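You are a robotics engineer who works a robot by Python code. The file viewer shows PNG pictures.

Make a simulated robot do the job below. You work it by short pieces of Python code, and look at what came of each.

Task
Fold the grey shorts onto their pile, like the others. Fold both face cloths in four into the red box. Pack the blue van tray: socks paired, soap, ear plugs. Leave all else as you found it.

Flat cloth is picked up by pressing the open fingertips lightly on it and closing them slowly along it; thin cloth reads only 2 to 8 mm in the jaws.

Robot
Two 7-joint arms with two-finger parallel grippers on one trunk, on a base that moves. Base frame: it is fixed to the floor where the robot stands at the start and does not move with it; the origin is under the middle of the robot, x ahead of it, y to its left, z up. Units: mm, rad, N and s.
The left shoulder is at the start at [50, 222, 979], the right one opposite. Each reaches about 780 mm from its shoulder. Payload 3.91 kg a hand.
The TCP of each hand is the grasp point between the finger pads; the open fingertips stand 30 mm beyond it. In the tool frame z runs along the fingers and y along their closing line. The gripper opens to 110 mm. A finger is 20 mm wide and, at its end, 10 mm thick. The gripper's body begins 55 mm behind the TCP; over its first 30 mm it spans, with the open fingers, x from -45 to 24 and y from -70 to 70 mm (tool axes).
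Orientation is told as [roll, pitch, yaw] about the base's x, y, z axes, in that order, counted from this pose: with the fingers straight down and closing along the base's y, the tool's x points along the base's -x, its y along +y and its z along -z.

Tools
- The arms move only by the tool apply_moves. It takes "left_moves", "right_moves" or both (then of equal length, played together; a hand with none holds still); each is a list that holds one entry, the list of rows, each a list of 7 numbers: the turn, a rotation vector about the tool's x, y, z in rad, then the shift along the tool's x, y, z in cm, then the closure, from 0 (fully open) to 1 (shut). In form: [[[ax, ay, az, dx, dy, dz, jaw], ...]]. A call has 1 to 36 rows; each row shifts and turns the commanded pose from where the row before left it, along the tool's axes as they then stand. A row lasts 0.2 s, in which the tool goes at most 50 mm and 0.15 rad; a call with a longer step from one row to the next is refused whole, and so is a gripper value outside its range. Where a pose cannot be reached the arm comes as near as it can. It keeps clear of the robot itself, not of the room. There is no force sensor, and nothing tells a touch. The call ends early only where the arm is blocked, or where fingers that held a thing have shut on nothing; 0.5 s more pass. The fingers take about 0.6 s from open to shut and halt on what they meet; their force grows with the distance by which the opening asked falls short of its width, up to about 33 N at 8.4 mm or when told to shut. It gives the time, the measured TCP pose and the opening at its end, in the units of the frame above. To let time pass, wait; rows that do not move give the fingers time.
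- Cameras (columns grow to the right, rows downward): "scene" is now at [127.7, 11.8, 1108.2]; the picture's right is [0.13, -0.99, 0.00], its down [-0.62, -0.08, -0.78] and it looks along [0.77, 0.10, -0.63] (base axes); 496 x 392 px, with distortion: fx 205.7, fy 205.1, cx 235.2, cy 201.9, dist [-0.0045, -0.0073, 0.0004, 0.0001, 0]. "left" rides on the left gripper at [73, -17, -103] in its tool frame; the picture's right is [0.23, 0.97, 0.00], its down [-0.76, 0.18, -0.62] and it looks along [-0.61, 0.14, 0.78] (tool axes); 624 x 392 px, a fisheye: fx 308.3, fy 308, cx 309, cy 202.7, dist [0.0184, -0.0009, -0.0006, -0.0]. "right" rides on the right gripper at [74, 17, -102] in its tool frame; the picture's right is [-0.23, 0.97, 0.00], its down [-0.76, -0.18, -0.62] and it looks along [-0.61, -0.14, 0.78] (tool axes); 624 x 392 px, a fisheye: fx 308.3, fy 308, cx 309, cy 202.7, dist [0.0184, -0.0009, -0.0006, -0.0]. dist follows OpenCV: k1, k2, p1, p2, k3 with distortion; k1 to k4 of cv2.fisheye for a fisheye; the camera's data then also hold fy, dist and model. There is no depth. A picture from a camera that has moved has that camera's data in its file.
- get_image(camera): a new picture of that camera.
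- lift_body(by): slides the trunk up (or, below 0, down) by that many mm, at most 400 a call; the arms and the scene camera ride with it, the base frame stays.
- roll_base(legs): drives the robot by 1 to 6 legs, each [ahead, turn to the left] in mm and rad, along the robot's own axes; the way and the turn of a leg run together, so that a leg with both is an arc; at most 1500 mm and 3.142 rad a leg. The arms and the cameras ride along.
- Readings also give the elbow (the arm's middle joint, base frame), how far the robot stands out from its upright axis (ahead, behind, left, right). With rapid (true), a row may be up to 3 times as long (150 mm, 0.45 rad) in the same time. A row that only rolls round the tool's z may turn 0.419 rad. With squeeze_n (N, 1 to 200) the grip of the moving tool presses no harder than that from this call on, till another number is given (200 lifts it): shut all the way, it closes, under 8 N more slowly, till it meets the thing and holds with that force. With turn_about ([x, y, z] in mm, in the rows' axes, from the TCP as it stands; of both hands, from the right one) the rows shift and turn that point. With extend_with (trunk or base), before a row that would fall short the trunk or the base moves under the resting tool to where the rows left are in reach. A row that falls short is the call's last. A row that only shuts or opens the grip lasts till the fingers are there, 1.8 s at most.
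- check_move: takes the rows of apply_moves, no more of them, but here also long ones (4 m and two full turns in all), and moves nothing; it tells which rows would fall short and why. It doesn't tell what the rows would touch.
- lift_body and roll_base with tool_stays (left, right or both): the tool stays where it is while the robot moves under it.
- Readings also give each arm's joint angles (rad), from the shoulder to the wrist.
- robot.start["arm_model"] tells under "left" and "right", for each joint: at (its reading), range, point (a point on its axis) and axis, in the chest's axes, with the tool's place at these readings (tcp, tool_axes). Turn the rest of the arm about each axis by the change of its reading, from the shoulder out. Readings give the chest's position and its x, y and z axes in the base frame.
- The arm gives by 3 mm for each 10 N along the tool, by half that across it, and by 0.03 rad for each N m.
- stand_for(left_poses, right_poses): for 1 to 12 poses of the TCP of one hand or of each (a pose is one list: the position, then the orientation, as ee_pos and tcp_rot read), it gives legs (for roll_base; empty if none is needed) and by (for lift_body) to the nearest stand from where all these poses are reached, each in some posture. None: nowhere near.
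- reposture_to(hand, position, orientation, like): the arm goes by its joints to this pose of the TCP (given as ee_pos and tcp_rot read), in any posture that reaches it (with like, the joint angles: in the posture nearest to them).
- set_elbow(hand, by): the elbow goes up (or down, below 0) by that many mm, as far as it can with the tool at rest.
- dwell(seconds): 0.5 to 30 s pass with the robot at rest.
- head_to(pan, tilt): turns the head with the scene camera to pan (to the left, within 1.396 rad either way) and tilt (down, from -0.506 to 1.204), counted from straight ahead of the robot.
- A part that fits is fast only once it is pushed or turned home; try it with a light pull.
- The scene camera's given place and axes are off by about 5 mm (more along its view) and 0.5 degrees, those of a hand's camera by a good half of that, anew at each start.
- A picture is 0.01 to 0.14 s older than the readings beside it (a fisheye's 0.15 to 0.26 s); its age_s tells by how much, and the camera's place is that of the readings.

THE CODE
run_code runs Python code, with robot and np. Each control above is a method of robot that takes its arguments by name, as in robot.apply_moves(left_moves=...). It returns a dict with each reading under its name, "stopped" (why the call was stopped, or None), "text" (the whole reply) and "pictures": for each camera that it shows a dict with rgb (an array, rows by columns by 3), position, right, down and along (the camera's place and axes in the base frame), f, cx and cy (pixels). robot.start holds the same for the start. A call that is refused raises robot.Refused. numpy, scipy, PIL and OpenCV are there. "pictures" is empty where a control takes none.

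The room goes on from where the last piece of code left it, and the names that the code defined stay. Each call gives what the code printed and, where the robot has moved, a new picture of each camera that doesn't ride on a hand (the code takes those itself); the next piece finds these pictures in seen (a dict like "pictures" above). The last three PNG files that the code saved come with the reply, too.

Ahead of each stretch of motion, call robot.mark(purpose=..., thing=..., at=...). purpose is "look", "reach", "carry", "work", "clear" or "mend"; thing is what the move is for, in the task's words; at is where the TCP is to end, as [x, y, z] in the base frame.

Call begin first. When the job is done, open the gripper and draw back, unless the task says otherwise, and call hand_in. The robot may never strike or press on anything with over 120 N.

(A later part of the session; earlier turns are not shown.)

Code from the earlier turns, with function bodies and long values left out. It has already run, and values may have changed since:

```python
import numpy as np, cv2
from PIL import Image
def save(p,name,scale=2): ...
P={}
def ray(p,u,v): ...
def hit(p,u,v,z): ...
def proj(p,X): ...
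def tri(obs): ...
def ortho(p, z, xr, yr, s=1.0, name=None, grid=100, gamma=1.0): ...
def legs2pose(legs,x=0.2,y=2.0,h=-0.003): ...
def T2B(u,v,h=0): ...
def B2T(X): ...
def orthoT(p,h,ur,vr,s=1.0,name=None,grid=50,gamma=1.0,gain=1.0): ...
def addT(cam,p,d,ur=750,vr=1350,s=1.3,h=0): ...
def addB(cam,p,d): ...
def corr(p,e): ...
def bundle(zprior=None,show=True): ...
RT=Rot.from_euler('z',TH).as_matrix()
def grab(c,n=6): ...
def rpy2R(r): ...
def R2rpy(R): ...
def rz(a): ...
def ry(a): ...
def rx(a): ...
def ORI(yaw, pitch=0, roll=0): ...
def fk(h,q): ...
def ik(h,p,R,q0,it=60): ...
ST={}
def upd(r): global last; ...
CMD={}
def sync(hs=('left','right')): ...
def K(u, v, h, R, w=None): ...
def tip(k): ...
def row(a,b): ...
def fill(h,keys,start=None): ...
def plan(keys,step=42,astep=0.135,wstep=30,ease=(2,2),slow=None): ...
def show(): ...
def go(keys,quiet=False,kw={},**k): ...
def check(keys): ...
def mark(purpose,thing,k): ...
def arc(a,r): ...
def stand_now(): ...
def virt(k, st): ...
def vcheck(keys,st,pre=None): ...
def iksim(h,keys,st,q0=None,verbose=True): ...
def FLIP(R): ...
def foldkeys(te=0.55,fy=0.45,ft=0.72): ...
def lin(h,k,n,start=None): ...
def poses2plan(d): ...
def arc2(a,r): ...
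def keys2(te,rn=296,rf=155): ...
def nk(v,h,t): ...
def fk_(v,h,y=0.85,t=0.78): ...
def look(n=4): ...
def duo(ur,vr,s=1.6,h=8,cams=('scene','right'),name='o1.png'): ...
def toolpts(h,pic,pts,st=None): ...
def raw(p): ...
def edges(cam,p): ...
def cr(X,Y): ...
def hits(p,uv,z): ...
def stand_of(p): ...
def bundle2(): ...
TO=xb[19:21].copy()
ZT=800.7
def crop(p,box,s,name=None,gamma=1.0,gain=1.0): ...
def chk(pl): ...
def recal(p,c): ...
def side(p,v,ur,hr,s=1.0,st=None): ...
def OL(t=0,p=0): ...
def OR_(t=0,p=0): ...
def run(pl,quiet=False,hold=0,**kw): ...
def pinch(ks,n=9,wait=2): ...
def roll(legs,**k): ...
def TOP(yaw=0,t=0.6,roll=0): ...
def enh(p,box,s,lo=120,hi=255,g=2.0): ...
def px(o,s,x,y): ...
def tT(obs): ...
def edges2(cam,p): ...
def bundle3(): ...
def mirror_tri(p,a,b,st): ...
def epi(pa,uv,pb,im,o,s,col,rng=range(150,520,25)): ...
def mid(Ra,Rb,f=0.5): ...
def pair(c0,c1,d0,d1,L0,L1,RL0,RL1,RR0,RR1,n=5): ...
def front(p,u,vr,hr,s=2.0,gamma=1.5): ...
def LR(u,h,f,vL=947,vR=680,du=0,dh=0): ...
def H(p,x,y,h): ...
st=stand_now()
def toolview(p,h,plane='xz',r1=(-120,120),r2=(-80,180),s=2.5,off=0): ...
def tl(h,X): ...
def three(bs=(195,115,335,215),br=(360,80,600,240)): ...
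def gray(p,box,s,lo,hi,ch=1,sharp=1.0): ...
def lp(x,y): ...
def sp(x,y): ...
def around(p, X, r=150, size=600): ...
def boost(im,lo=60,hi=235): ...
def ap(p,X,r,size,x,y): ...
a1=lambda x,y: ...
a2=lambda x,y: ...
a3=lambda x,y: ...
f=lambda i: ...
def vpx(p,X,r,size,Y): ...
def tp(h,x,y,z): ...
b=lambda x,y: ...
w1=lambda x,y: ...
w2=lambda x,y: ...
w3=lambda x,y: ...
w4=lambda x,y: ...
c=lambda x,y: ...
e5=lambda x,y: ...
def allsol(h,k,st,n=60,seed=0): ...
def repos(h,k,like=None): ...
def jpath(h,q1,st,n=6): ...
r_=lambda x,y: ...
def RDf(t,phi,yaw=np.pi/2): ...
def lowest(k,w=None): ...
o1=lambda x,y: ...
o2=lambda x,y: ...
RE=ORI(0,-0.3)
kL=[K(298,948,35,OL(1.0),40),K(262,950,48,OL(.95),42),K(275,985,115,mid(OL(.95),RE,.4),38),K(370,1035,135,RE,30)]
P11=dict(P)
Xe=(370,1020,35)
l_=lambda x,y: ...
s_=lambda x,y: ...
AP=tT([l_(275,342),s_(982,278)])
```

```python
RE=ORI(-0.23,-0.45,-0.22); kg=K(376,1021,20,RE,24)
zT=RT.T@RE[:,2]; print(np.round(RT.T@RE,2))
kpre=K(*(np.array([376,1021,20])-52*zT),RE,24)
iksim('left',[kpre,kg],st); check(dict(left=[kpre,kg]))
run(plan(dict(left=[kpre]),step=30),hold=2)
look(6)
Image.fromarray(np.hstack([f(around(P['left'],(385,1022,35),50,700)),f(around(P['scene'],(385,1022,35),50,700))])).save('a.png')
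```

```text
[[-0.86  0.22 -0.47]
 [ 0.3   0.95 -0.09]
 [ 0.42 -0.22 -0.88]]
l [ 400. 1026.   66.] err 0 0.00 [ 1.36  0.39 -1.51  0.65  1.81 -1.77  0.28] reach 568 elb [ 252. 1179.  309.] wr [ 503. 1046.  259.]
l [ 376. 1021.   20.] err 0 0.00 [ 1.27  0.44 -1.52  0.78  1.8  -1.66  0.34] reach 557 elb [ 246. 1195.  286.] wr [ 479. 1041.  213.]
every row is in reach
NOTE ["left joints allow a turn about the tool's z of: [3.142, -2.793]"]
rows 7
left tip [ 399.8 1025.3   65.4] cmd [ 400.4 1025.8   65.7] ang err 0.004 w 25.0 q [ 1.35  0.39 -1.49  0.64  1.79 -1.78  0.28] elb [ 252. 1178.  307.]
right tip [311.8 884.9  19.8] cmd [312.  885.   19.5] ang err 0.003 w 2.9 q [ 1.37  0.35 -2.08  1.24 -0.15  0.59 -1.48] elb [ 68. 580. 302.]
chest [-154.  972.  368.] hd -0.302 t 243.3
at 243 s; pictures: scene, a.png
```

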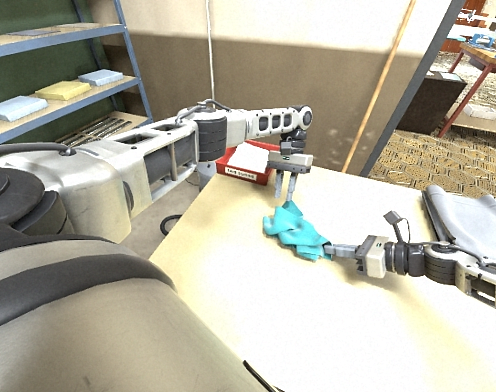

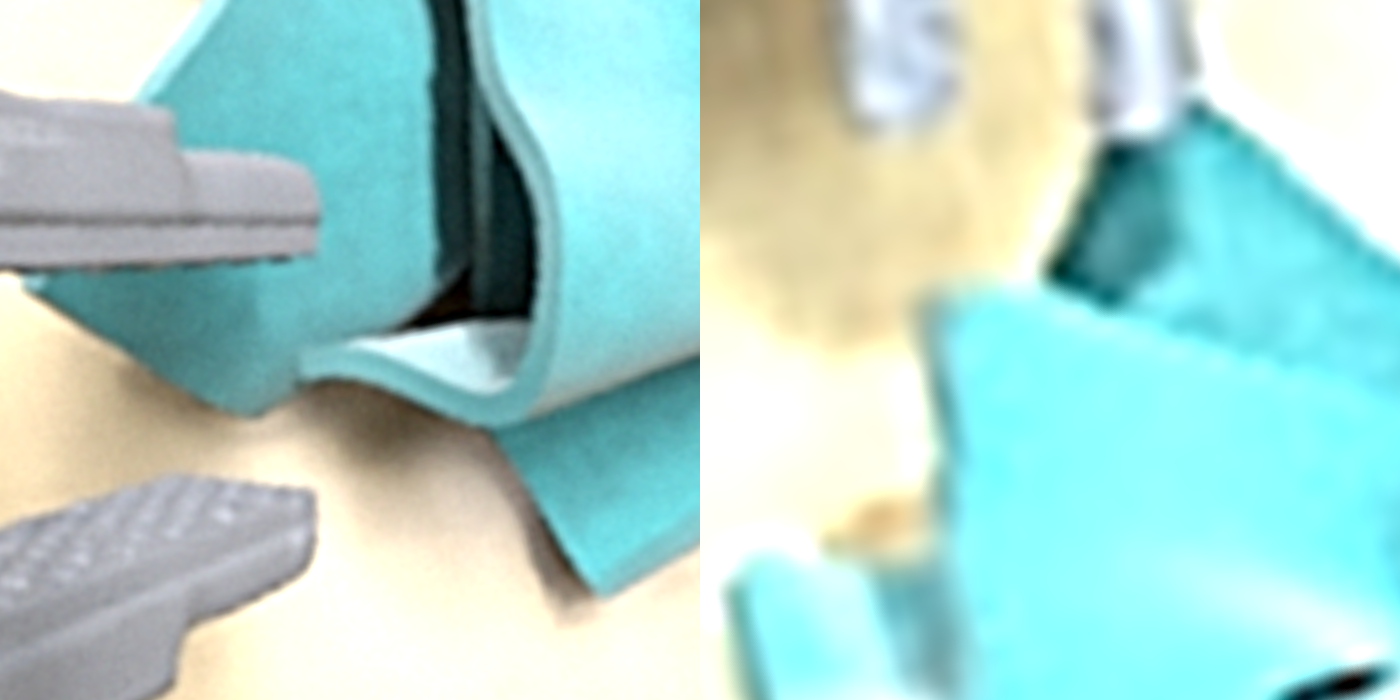

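```python
Xf=(385,1022,35)
m_=lambda x,y: ap(P['left'],Xf,50,700,x,y); l_=lambda x,y: ap(P11['left'],Xe,90,700,x,y); s2=lambda x,y: ap(P['scene'],Xf,50,700,x-700,y)
E_=tT([m_(298,368),l_(349,265)]); tT([m_(505,422),l_(275,342)]); tT([m_(505,422),s2(925,300)])
tT([m_(252,415),l_(333,240)]); tT([m_(22,283),s2(1195,100)])
def overlay(p,X,r,size,k,im=None):
    im=f(around(p,X,r,size)).copy() if im is None else im
    for sg in (-1,1):
        for z0 in (30,5):
            q=[vpx(p,X,r,size,B2T(k['p']+k['R']@np.array([x,sg*y,z0]))) for x,y in [(-10,k['w']/2),(10,k['w']/2),(10,k['w']/2+10),(-10,k['w']/2+10)]]
            cv2.polylines(im,[np.int32(q)],True,(255,0,0) if z0==30 else (0,0,255),1)
    return im
Image.fromarray(overlay(P['left'],Xf,50,800,kg)).save('a.png')
```

```text
[ 393.2 1021.7   29.2] [array([-1. ,  0.6]), array([ 0.8, -0.3])]
[ 368.4 1037.8   54. ] [array([-0.1,  0.1]), array([ 0.2, -0. ])]
[ 369.2 1038.1   60.4] [array([-0.2,  0. ]), array([-0., -0.])]
[ 401.6 1026.3   22.6] [array([-0.9,  0.5]), array([ 0.8, -0.3])]
[ 426.8 1003.9   45.5] [array([-1. ,  0.3]), array([-0.2,  0. ])]
at 243 s; pictures: a.png
```

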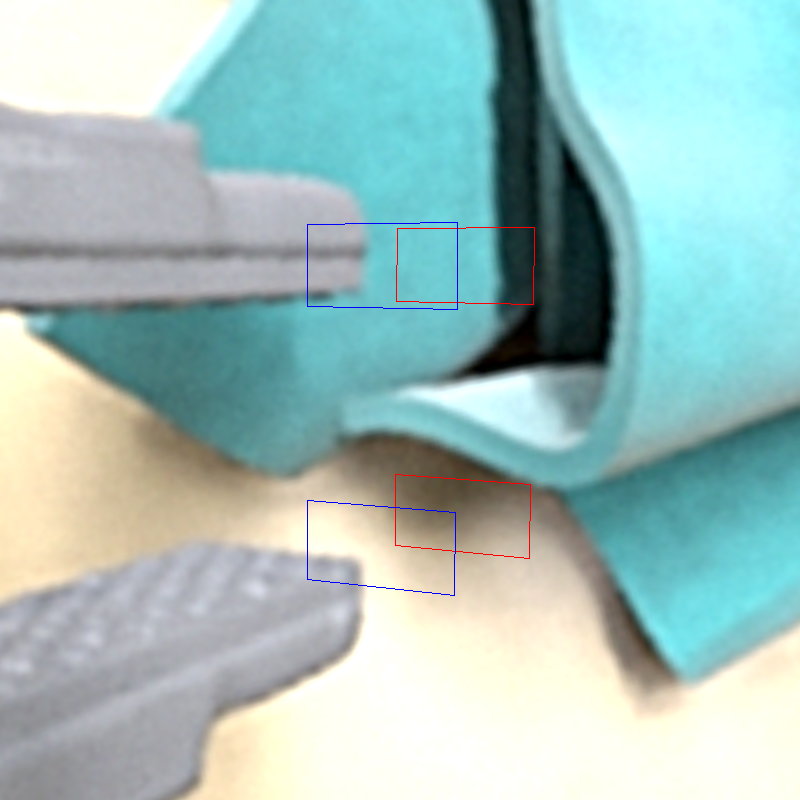

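```python
kg=K(380,1022.5,25.5,RE,22)
mark('reach','teal face cloth',kg)
run(plan(dict(left=[kg]),step=15),quiet=True)
run(plan(dict(left=[K(380,1022.5,25.5,RE,0)]),wstep=7),hold=2)
look(6)
Image.fromarray(np.hstack([f(around(P['left'],(385,1022,35),50,700)),f(around(P['scene'],(385,1022,35),50,700))])).save('a.png')
```

```text
NOTE ["left joints allow a turn about the tool's z of: [3.316, -2.618]"]
NOTE ["left joints allow a turn about the tool's z of: [3.316, -2.618]"]
rows 8
left tip [ 379.9 1022.5   25.6] cmd [ 380.  1022.5   25.5] ang err 0.003 w 2.9 q [ 1.29  0.43 -1.53  0.75  1.81 -1.68  0.32] elb [ 247. 1191.  290.]
right tip [311.8 884.9  19.8] cmd [312.  885.   19.5] ang err 0.003 w 2.9 q [ 1.38  0.35 -2.08  1.24 -0.15  0.59 -1.48] elb [ 68. 580. 302.]
chest [-154.  972.  367.] hd -0.302 t 247.3
at 247 s; pictures: scene, a.png
```

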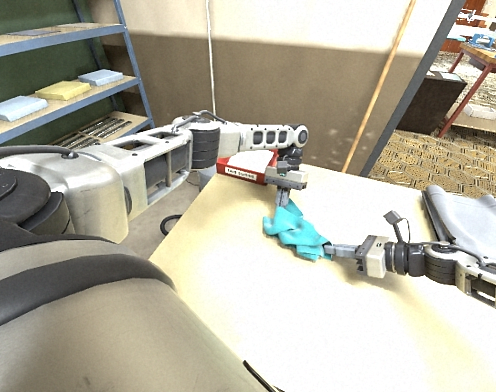

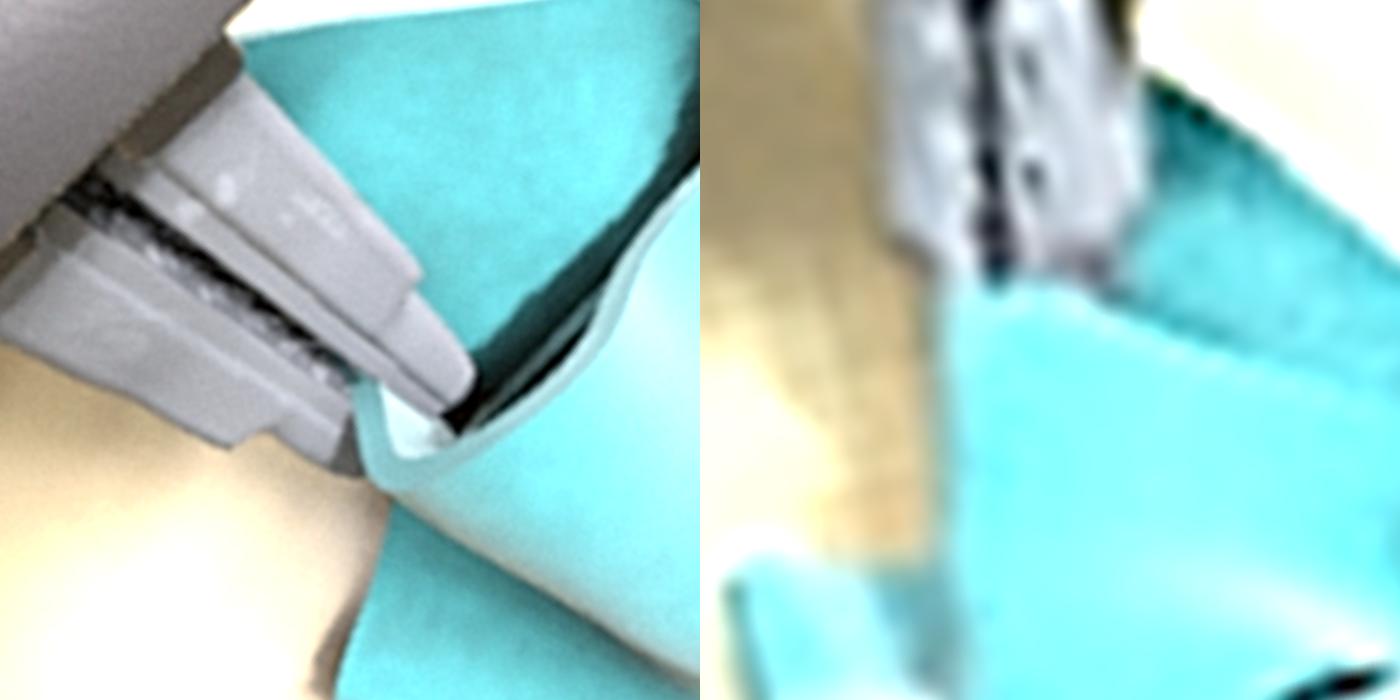

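```python
HD=-0.30; FO_=np.array([-154.,972.])+30*np.array([-np.sin(HD),np.cos(HD)])
def FP(a,b): return FO_+a*np.array([np.cos(HD),np.sin(HD)])+b*np.array([-np.sin(HD),np.cos(HD)])
def toF(X): d=np.array(X[:2])-FO_; return np.round([d@[np.cos(HD),np.sin(HD)],d@[-np.sin(HD),np.cos(HD)],X[2]],1)
def ZL(a,h,t,b=128,p=0.2): return K(*FP(a,b),h,ORI(np.pi/2+HD,0,-t)@ry(-p*SGN),0)
def ZR(a,h,t,b=-128,p=0.0): return K(*FP(a,b),h,ORI(-np.pi/2+HD,0,t)@ry(-p*SGN),0)
SGN=1; print(np.round(RT.T@ZL(430,300,0)['R'][:,2],2))
if (RT.T@ZL(430,300,0)['R'][:,2])[1]<0: SGN=-1
print(np.round(RT.T@ZL(430,300,0.6)['R'],2)); print(toF(tip(ST['left'])),toF(tip(ST['right'])))
L2_=ZL(455,230,.35,b=135); R2_=ZR(450,230,.35,b=-100)
kL=[K(*FP(480,165),115,mid(CMD['left']['R'],L2_['R'],.5),0),L2_,ZL(430,345,.7)]
kR=[K(*FP(465,-15),115,mid(CMD['right']['R'],R2_['R'],.5),0),R2_,ZR(430,345,.7)]
zs=[(430,295,.7),(572,158,.6),(445,22,.7)]
k2L=[ZL(*z) for z in zs]; k2R=[ZR(*z) for z in zs]
iksim('left',kL+k2L,st); iksim('right',kR+k2R,st)
check(dict(left=kL+k2L,right=kR+k2R))
```

```text
[ 0.06  0.19 -0.98]
[[-0.18 -0.79  0.59]
 [-0.97  0.24  0.03]
 [-0.16 -0.56 -0.81]]
[495.1 176.   25.6] [470.8  24.4  19.8]
l [ 362. 1016.  115.] err 0 0.00 [ 1.46  0.85 -1.53  1.68  1.58 -1.37  1.63] reach 421 elb [ 222. 1309.  344.] wr [ 364. 1058.  331.]
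l [329. 995. 230.] err 0 0.00 [ 1.74  0.68 -1.54  1.99  1.35 -1.75  2.88] reach 352 elb [ 240. 1263.  408.] wr [246. 975. 433.]
l [303. 996. 345.] err 3 0.01 [ 1.8   0.68 -1.24  2.2   1.25 -1.99  2.98] reach 301 elb [ 236. 1263.  428.] wr [161. 997. 511.]
l [303. 996. 295.] err 6 0.02 [ 1.6   0.69 -1.22  2.28  1.08 -1.99  2.98] reach 282 elb [ 241. 1266.  381.] wr [164. 999. 461.]
l [439. 954. 158.] err 0 0.00 [ 1.39  0.57 -1.43  1.71  0.8  -1.56  2.74] reach 415 elb [ 248. 1230.  322.] wr [310. 948. 336.]
l [318. 991.  22.] err 0 0.00 [ 0.73  0.66 -1.31  2.08  0.14 -1.64  2.91] reach 331 elb [ 169. 1279.  186.] wr [172. 991. 187.]
r [295. 849. 115.] err 0 0.00 [ 2.08  0.19 -2.47  1.69 -0.56  0.38 -0.78] reach 420 elb [ 68. 625. 496.] wr [243. 757. 308.]
r [255. 772. 230.] err 0 0.00 [ 2.59  0.09 -2.52  1.93 -0.94  0.67 -0.39] reach 366 elb [-15. 681. 613.] wr [183. 794. 437.]
r [228. 751. 345.] err 0 0.00 [ 2.91  0.31 -2.4   2.18 -1.29  0.78 -0.09] reach 306 elb [-118.  645.  643.] wr [ 92. 793. 513.]
r [228. 751. 295.] err 0 0.00 [ 2.85  0.21 -2.48  2.26 -1.5   0.65  0.17] reach 286 elb [-94. 667. 644.] wr [ 92. 793. 463.]
r [363. 709. 158.] err 0 0.00 [ 2.18  0.18 -2.53  1.69 -1.72  0.62  0.01] reach 418 elb [ 55. 631. 524.] wr [245. 746. 340.]
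r [242. 747.  22.] err 0 0.00 [ 1.81  0.19 -2.53  2.07 -2.61  1.07  0.84] reach 334 elb [ 91. 615. 420.] wr [107. 789. 190.]
every row is in reach
at 247 s; pictures: scene
```

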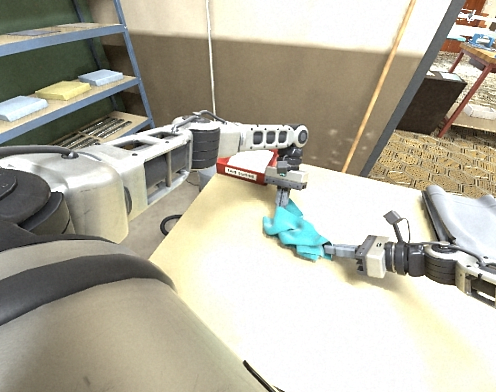

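```python
FO_=np.array([-154.,972.])+55*np.array([-np.sin(HD),np.cos(HD)])
def ZL(a,h,t,b=128,p=0.12,un=0.35): return K(*FP(a,b),h,ORI(np.pi/2+HD,0,-t)@ry(-p*SGN)@rz(un),0)
def ZR(a,h,t,b=-128,p=0.0,un=-0.15): return K(*FP(a,b),h,ORI(-np.pi/2+HD,0,t)@ry(-p*SGN)@rz(un),0)
print(np.round(RT.T@ZL(430,300,0)['R'][:,0],2),np.round(RT.T@ZR(430,300,0)['R'][:,0],2))
L2_=ZL(470,230,.35,b=128); R2_=ZR(465,230,.35,b=-105)
kL=[K(*FP(487,145),115,mid(CMD['left']['R'],L2_['R'],.5),0),L2_,ZL(455,345,.6)]
kR=[K(*FP(468,-35),115,mid(CMD['right']['R'],R2_['R'],.5),0),R2_,ZR(455,345,.6)]
zs=[(455,295,.6),(597,158,.6),(468,22,.65)]
k2L=[ZL(*z) for z in zs]; k2R=[ZR(*z) for z in zs]
iksim('left',kL+k2L,st); iksim('right',kR+k2R,st)
check(dict(left=kL+k2L,right=kR+k2R))
print([np.round(FP(a,b)) for a in (455,610) for b in (150,-155)])
```

```text
[-0.6  -0.79 -0.11] [0.15 0.99 0.  ]
l [ 370. 1019.  115.] err 0 0.00 [ 1.46  0.83 -1.53  1.6   1.61 -1.4   1.4 ] reach 436 elb [ 225. 1302.  344.] wr [ 379. 1058.  331.]
l [ 349. 1008.  230.] err 0 0.00 [ 1.72  0.78 -1.52  1.97  1.36 -1.65  2.41] reach 357 elb [ 230. 1289.  403.] wr [ 270. 1005.  435.]
l [ 335. 1012.  345.] err 0 0.00 [ 1.93  0.81 -1.4   2.09  1.39 -1.77  2.47] reach 329 elb [ 214. 1302.  448.] wr [ 209. 1024.  525.]
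l [ 335. 1012.  295.] err 0 0.00 [ 1.84  0.84 -1.46  2.17  1.28 -1.7   2.54] reach 308 elb [ 217. 1308.  426.] wr [ 209. 1024.  475.]
l [470. 970. 158.] err 0 0.00 [ 1.55  0.65 -1.64  1.64  0.96 -1.29  2.36] reach 429 elb [ 246. 1252.  362.] wr [345. 982. 338.]
l [ 347. 1009.   22.] err 0 0.00 [ 1.26  0.78 -1.84  2.05  0.45 -1.32  2.83] reach 339 elb [ 220. 1294.  294.] wr [ 213. 1022.  196.]
r [299. 853. 115.] err 0 0.00 [ 2.06  0.17 -2.46  1.64 -0.53  0.42 -0.88] reach 428 elb [ 72. 629. 493.] wr [251. 761. 309.]
r [275. 787. 230.] err 0 0.00 [ 2.57  0.01 -2.53  1.84 -0.85  0.67 -0.6 ] reach 388 elb [ -2. 701. 608.] wr [203. 809. 437.]
r [259. 768. 345.] err 0 0.00 [ 2.91  0.1  -2.51  1.97 -0.89  0.68 -0.57] reach 356 elb [-98. 702. 653.] wr [140. 805. 527.]
r [259. 768. 295.] err 0 0.00 [ 2.82  0.08 -2.52  2.06 -1.12  0.59 -0.32] reach 337 elb [-70. 701. 644.] wr [140. 805. 477.]
r [395. 726. 158.] err 0 0.00 [ 2.13  0.09 -2.52  1.53 -1.58  0.62 -0.25] reach 450 elb [ 72. 654. 512.] wr [276. 763. 340.]
r [272. 764.  22.] err 0 0.00 [ 1.85  0.09 -2.53  1.94 -2.45  0.92  0.64] reach 364 elb [100. 645. 434.] wr [144. 803. 197.]
every row is in reach
[array([ 341., 1033.]), array([251., 742.]), array([489., 988.]), array([399., 696.])]
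at 247 s; pictures: scene
```

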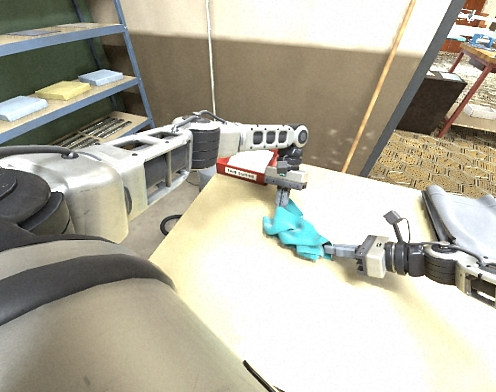

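```python
kL[-1]=ZL(455,345,.6,b=126); kR[-1]=ZR(455,345,.6,b=-126)
mark('work','teal face cloth',kL[-1])
run(plan(dict(left=kL,right=kR),step=36),hold=3)
look(5)
save(P['scene'],'s.png',2); save(P['left'],'l.png',2); save(P['right'],'r.png',2)
```

```text
NOTE ["left joints allow a turn about the tool's z of: [5.411, -0.524]", "right joints allow a turn about the tool's z of: [3.665, -2.618]"]
rows 19
left tip [ 333.8 1010.5  345.2] cmd [ 334.2 1010.5  345. ] ang err 0.001 w 2.6 q [ 1.93  0.8  -1.4   2.09  1.39 -1.77  2.48] elb [ 215. 1300.  448.]
right tip [259.5 770.  344.8] cmd [259.7 769.7 345. ] ang err 0.004 w 2.6 q [ 2.69  0.33 -2.24  1.97 -1.24  0.97 -0.35] elb [-65. 627. 619.]
chest [-154.  972.  367.] hd -0.302 t 251.2
at 256 s; pictures: scene, s.png, l.png, r.png
```

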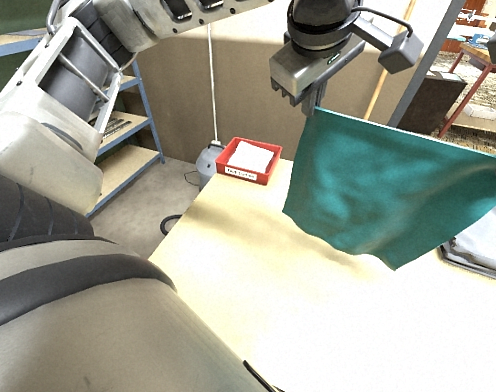

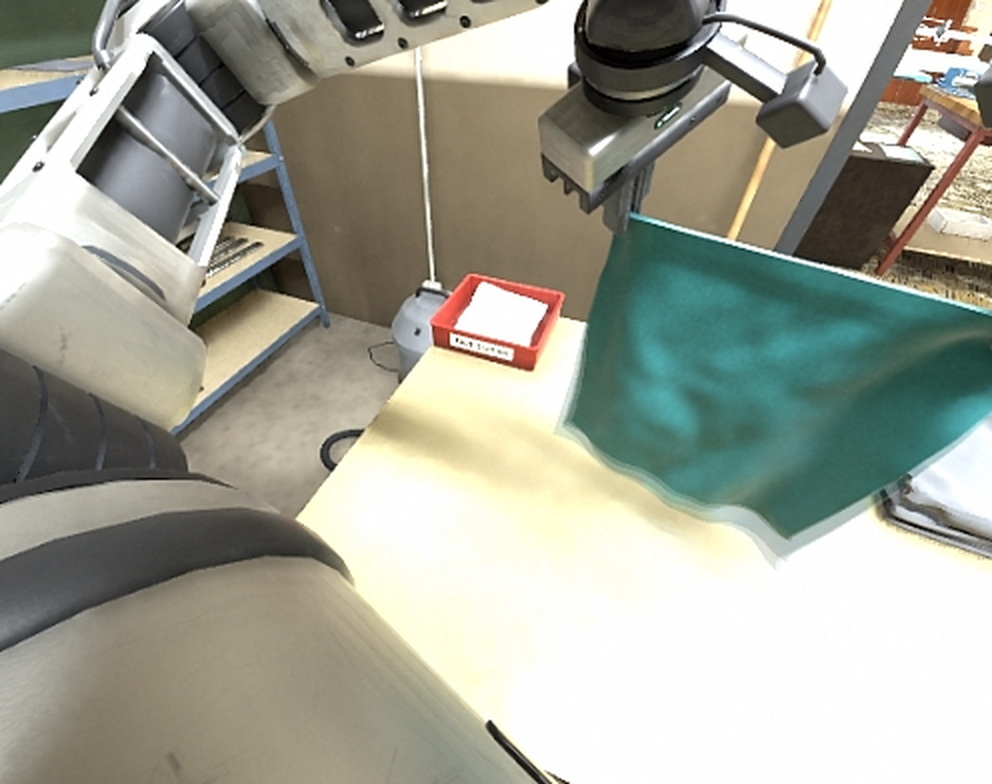

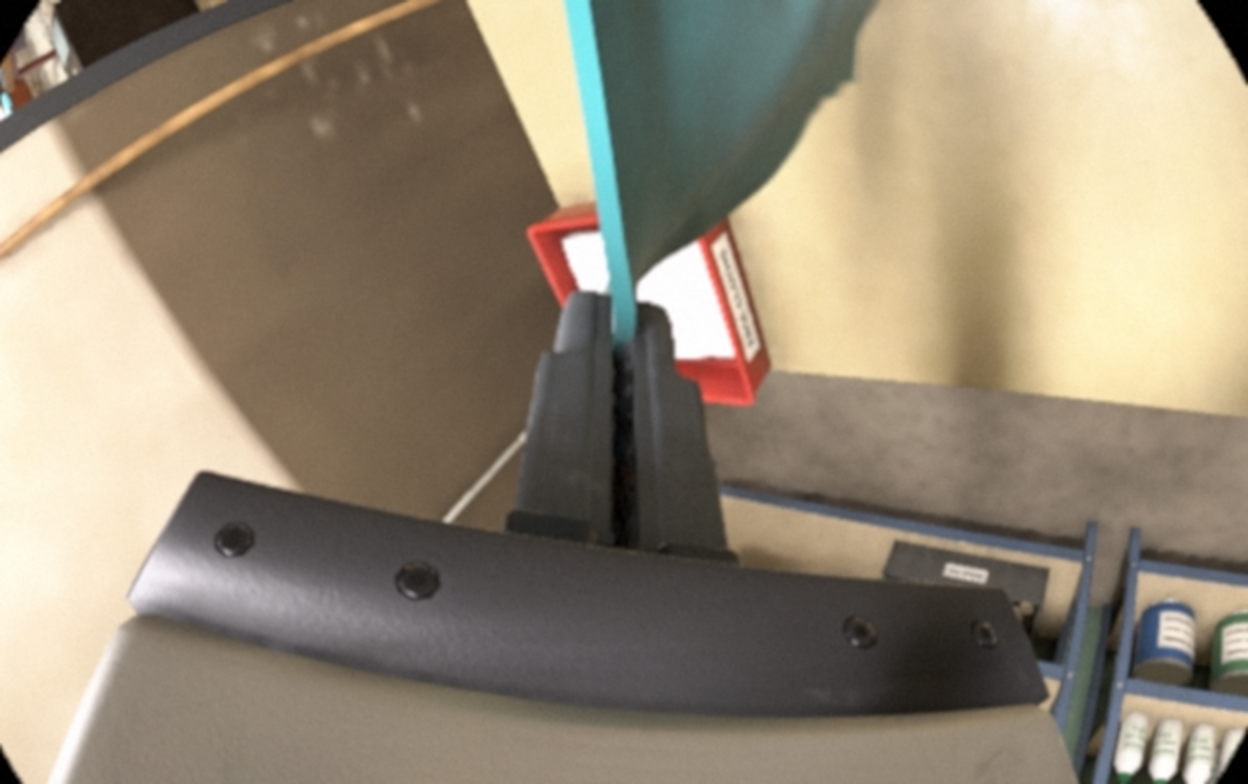

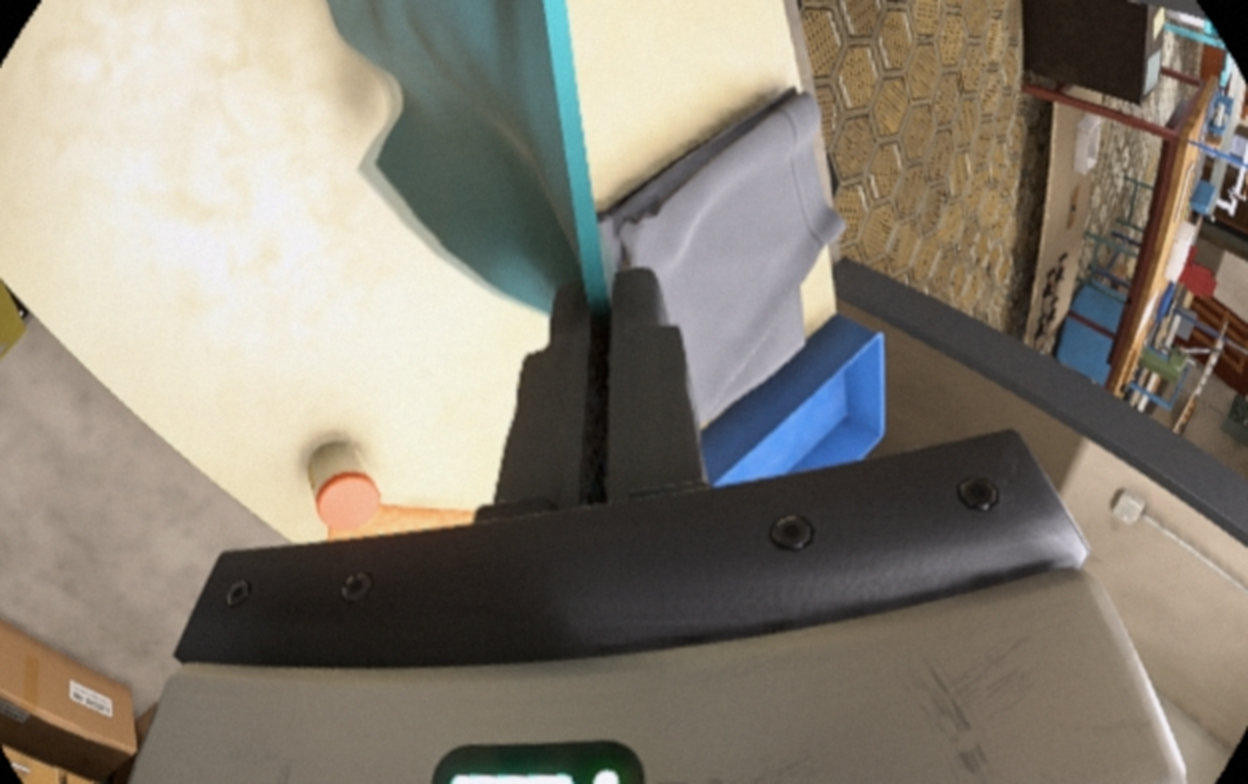

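```python
look(3)
def frontF(p,a,br,hr,s=2.0):
    bs=np.arange(br[1],br[0],-1/s); hs=np.arange(hr[1],hr[0],-1/s); Bq,Hq=np.meshgrid(bs,hs)
    U=FO_[0]+a*np.cos(HD)-Bq*np.sin(HD); V=FO_[1]+a*np.sin(HD)+Bq*np.cos(HD)
    W=np.stack([U,V,Hq],-1)@RT.T+[TO[0],TO[1],ZT]
    uv=np.nan_to_num(proj(p,W),nan=-100).astype(np.float32); im=np.ascontiguousarray(cv2.remap(p['rgb'],uv[...,0],uv[...,1],cv2.INTER_CUBIC))
    for x in np.arange(np.ceil(br[0]/50)*50,br[1],50):
        c=int((br[1]-x)*s); cv2.line(im,(c,0),(c,im.shape[0]),(0,120,255),1); cv2.putText(im,str(int(x)),(c+2,12),0,.4,(255,0,0),1)
    for x in np.arange(np.ceil(hr[0]/50)*50,hr[1],50):
        r=int((hr[1]-x)*s); cv2.line(im,(0,r),(im.shape[1],r),(0,120,255),1); cv2.putText(im,str(int(x)),(2,r-2),0,.4,(255,0,0),1)
    return im
Image.fromarray(frontF(P['scene'],462,(-200,200),(0,400))).save('a.png')
save(P['scene'],'s.png',2); save(P['right'],'r.png',2)
```

```text
at 256 s; pictures: a.png, s.png, r.png
```

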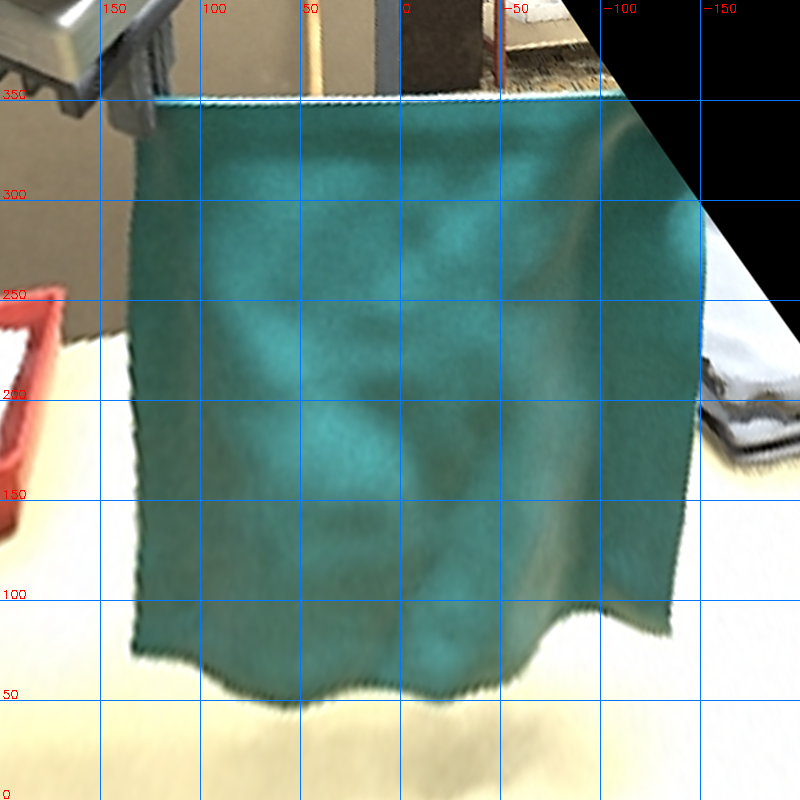

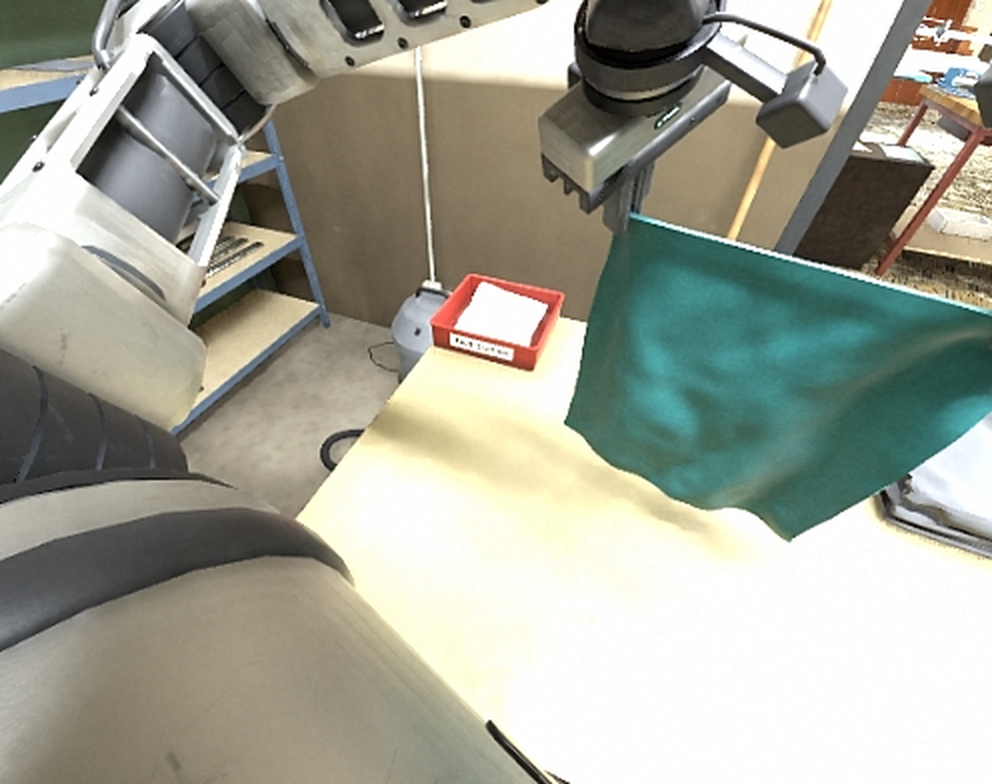

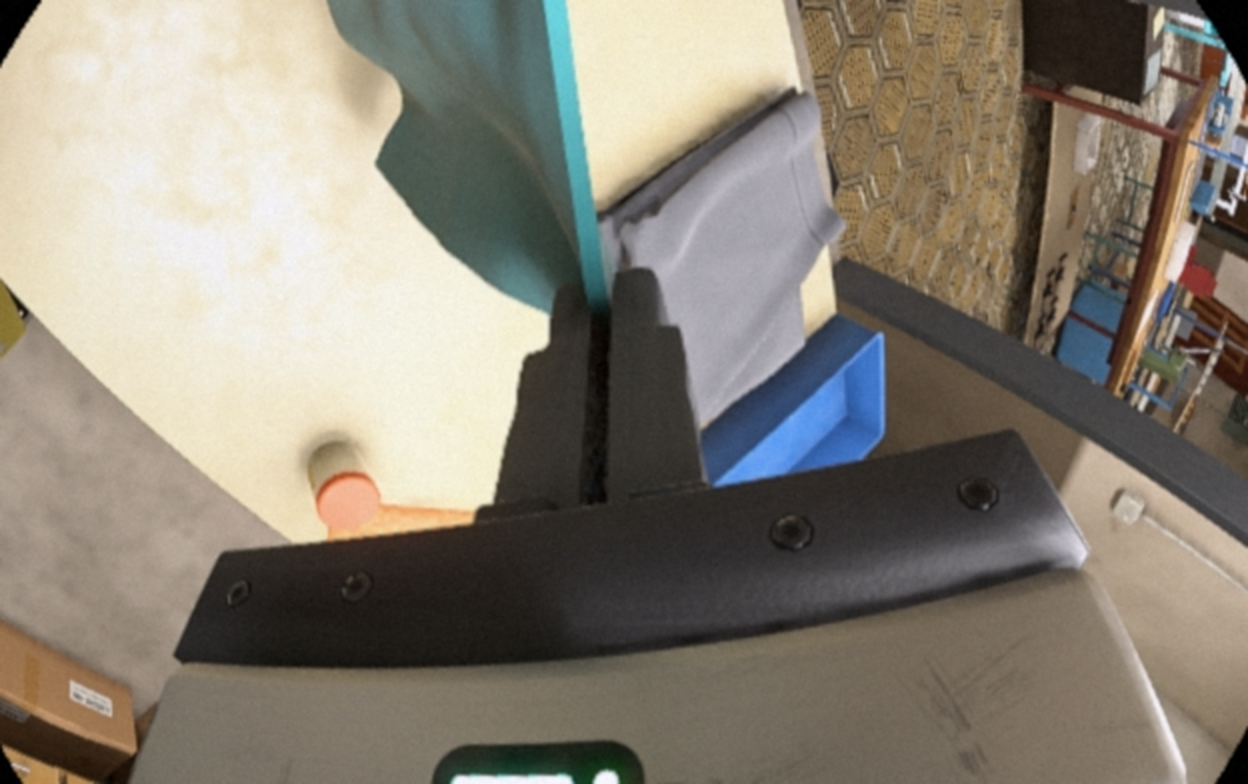

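```python
zs=[(492,300,.6),(555,250,.6),(625,165,.6)]
kL=[ZL(*z,b=126) for z in zs]; kR=[ZR(*z,b=-126) for z in zs]
check(dict(left=kL,right=kR))
mark('work','teal face cloth',kL[-1])
run(plan(dict(left=kL,right=kR),step=26),hold=2)
look(4)
def orthoF(p,h,ar,br,s=2.0,gamma=1.0,grid=50):
    as_=np.arange(ar[1],ar[0],-1/s); bs=np.arange(br[1],br[0],-1/s); Bq,Aq=np.meshgrid(bs,as_)
    U=FO_[0]+Aq*np.cos(HD)-Bq*np.sin(HD); V=FO_[1]+Aq*np.sin(HD)+Bq*np.cos(HD)
    W=np.stack([U,V,np.full_like(U,h)],-1)@RT.T+[TO[0],TO[1],ZT]
    uv=np.nan_to_num(proj(p,W),nan=-100).astype(np.float32); im=cv2.remap(p['rgb'],uv[...,0],uv[...,1],cv2.INTER_CUBIC)
    im=np.ascontiguousarray((255*(im/255.)**gamma).astype(np.uint8)); ov=im.copy()
    for x in np.arange(np.ceil(br[0]/grid)*grid,br[1],grid):
        c=int((br[1]-x)*s); cv2.line(ov,(c,0),(c,im.shape[0]),(0,120,255),1); cv2.putText(im,str(int(x)),(c+2,12),0,.4,(255,0,0),1); cv2.putText(ov,str(int(x)),(c+2,12),0,.4,(255,0,0),1)
    for x in np.arange(np.ceil(ar[0]/grid)*grid,ar[1],grid):
        r=int((ar[1]-x)*s); cv2.line(ov,(0,r),(im.shape[1],r),(0,120,255),1); cv2.putText(im,str(int(x)),(2,r-2),0,.4,(255,0,0),1); cv2.putText(ov,str(int(x)),(2,r-2),0,.4,(255,0,0),1)
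    return cv2.addWeighted(ov,.35,im,.65,0)
Image.fromarray(np.hstack([orthoF(P[c],3,(420,700),(-200,200),1.5) for c in ['scene','left','right']])).save('o1.png'); save(P['scene'],'s.png',2)
```

```text
every row is in reach
NOTE ["left joints allow a turn about the tool's z of: [5.411, -1.92]", "right joints allow a turn about the tool's z of: [3.491, -2.443]"]
rows 14
left tip [495.8 959.3 164.3] cmd [496.6 960.2 165. ] ang err 0.004 w 2.6 q [ 1.54  0.58 -1.61  1.5   0.98 -1.27  2.27] elb [ 250. 1233.  359.]
right tip [421.5 719.8 164.5] cmd [422.1 719.5 165. ] ang err 0.004 w 2.6 q [ 1.92  0.23 -2.19  1.39 -1.74  0.87 -0.42] elb [ 79. 611. 456.]
chest [-154.  972.  367.] hd -0.302 t 258.6
at 260 s; pictures: scene, o1.png, s.png
```

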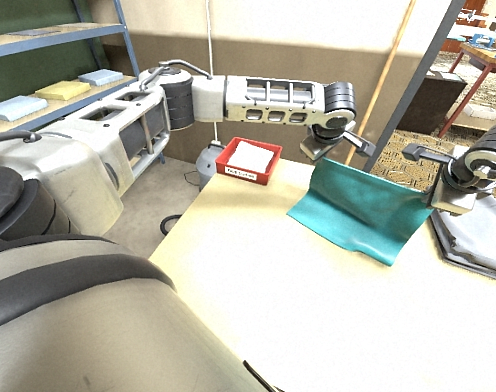

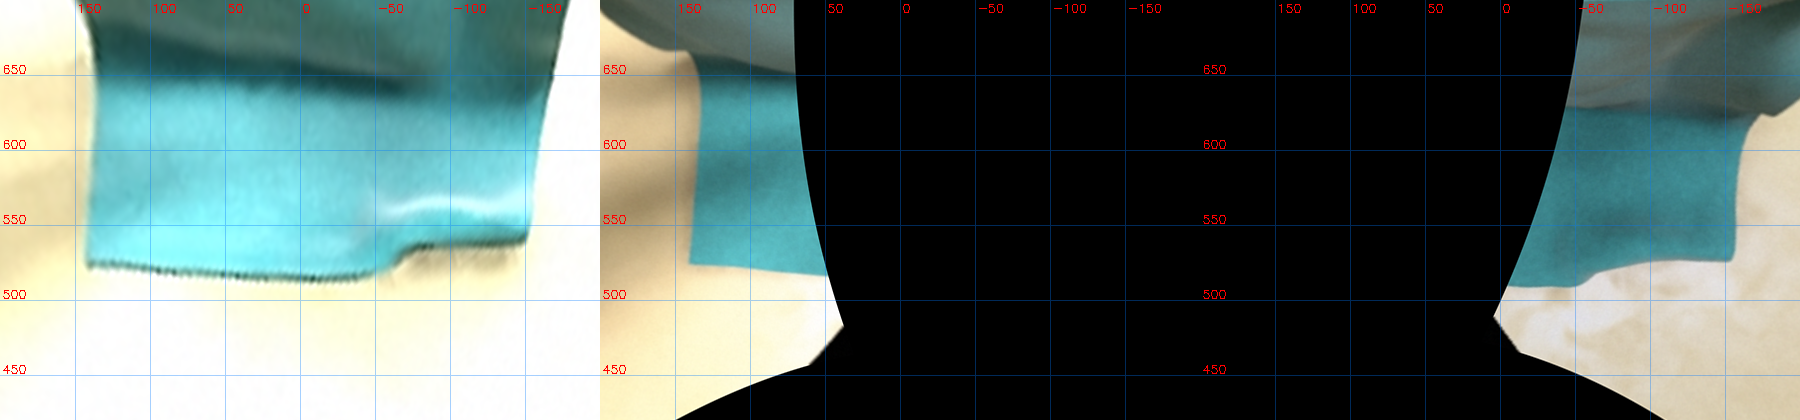

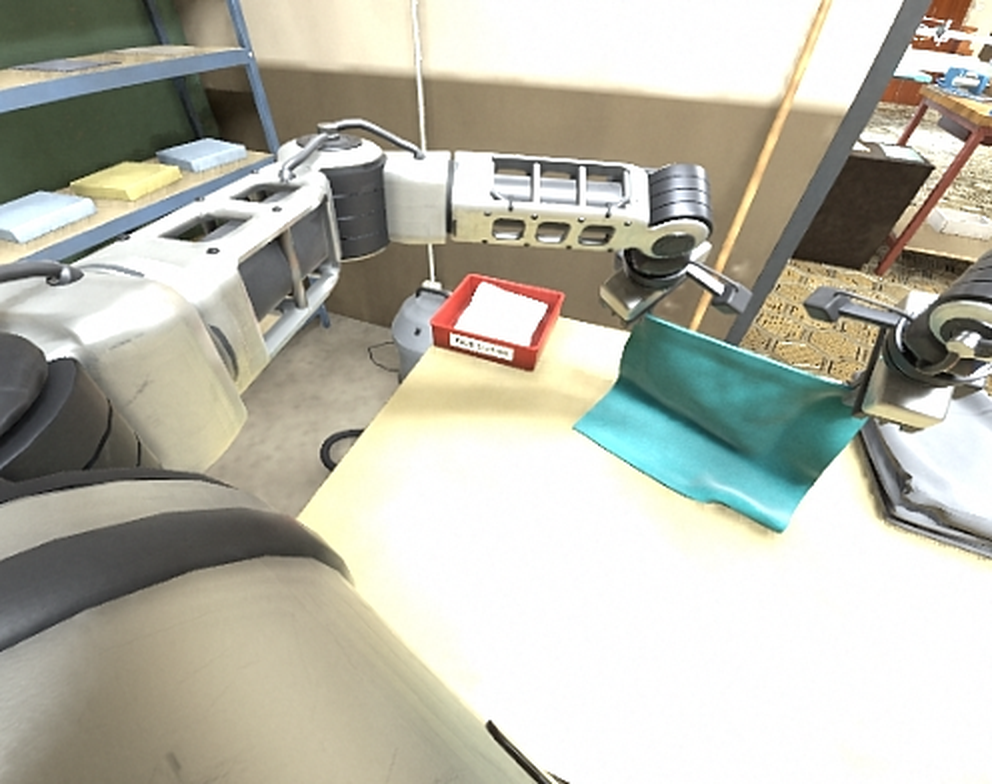

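```python
X=(*FP(525,-100),5)
ps=grab('scene',8); pr=grab('right',8)
Image.fromarray(np.hstack([f(around(ps,X,90,700)),(255*np.clip(around(pr,X,90,700)/200.,0,1)**.7).astype(np.uint8)])).save('a.png')
```

```text
at 260 s; pictures: a.png
```

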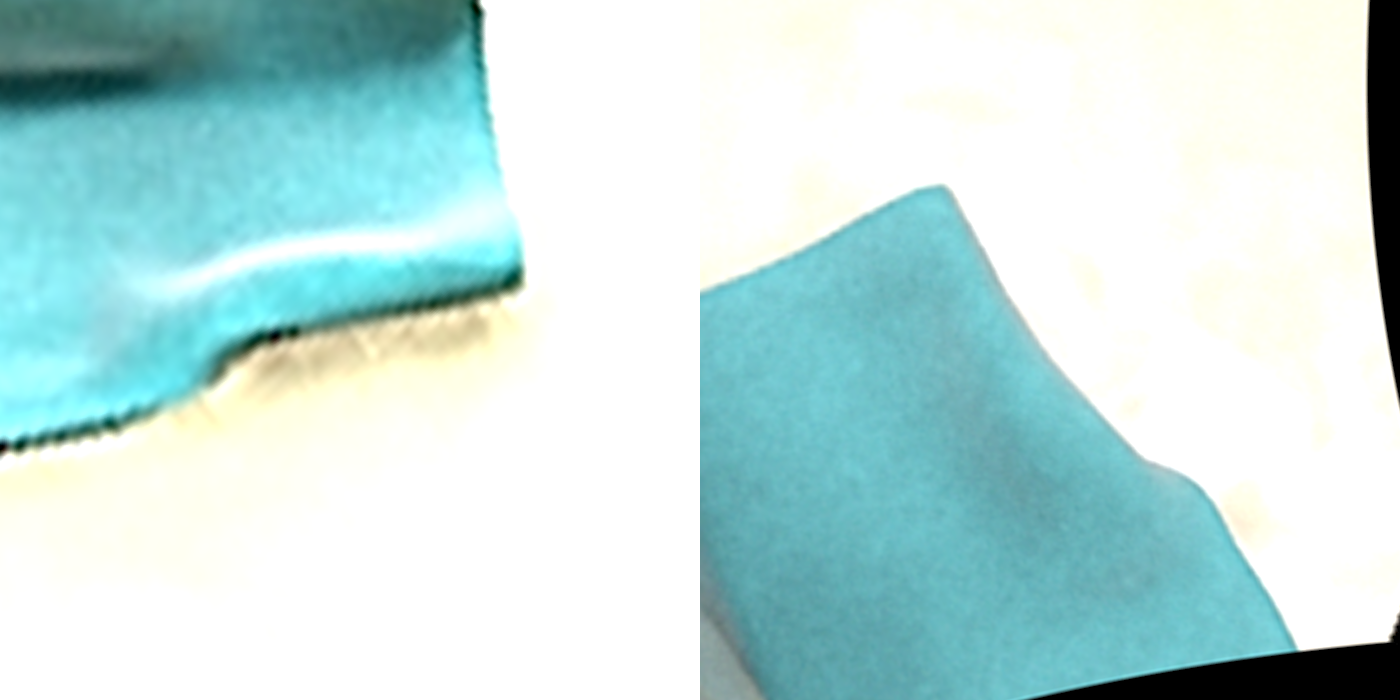

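```python
kL=[ZL(692,232,.75,b=126)]; kR=[ZR(705,235,.75,b=-126)]
iksim('left',kL,st); iksim('right',kR,st); check(dict(left=kL,right=kR))
mark('mend','teal face cloth',kR[-1])
run(plan(dict(left=kL,right=kR),step=26),hold=2)
look(4)
Image.fromarray(np.hstack([orthoF(P[c],3,(470,750),(-200,200),1.5) for c in ['scene','left','right']])).save('o1.png'); save(P['scene'],'s.png',2)
```

```text
l [561. 940. 232.] err 0 0.00 [ 1.62  0.48 -1.57  1.25  0.96 -1.19  2.16] reach 498 elb [ 256. 1203.  380.] wr [411. 959. 392.]
r [499. 696. 235.] err 0 0.00 [ 1.9   0.14 -2.13  1.04 -1.67  0.84 -0.66] reach 529 elb [ 92. 637. 453.] wr [355. 740. 396.]
every row is in reach
NOTE ["left joints allow a turn about the tool's z of: [5.236, -1.92]", "right joints allow a turn about the tool's z of: [3.665, -2.269]"]
rows 8
left tip [560.5 939.6 232.6] cmd [560.6 940.4 232. ] ang err 0.003 w 2.6 q [ 1.62  0.48 -1.57  1.25  0.96 -1.18  2.16] elb [ 256. 1202.  381.]
right tip [498.5 696.1 235.2] cmd [498.5 695.8 235. ] ang err 0.001 w 2.6 q [ 1.9   0.14 -2.12  1.04 -1.69  0.85 -0.66] elb [ 92. 636. 453.]
chest [-154.  972.  368.] hd -0.302 t 261.2
at 263 s; pictures: scene, o1.png, s.png
```

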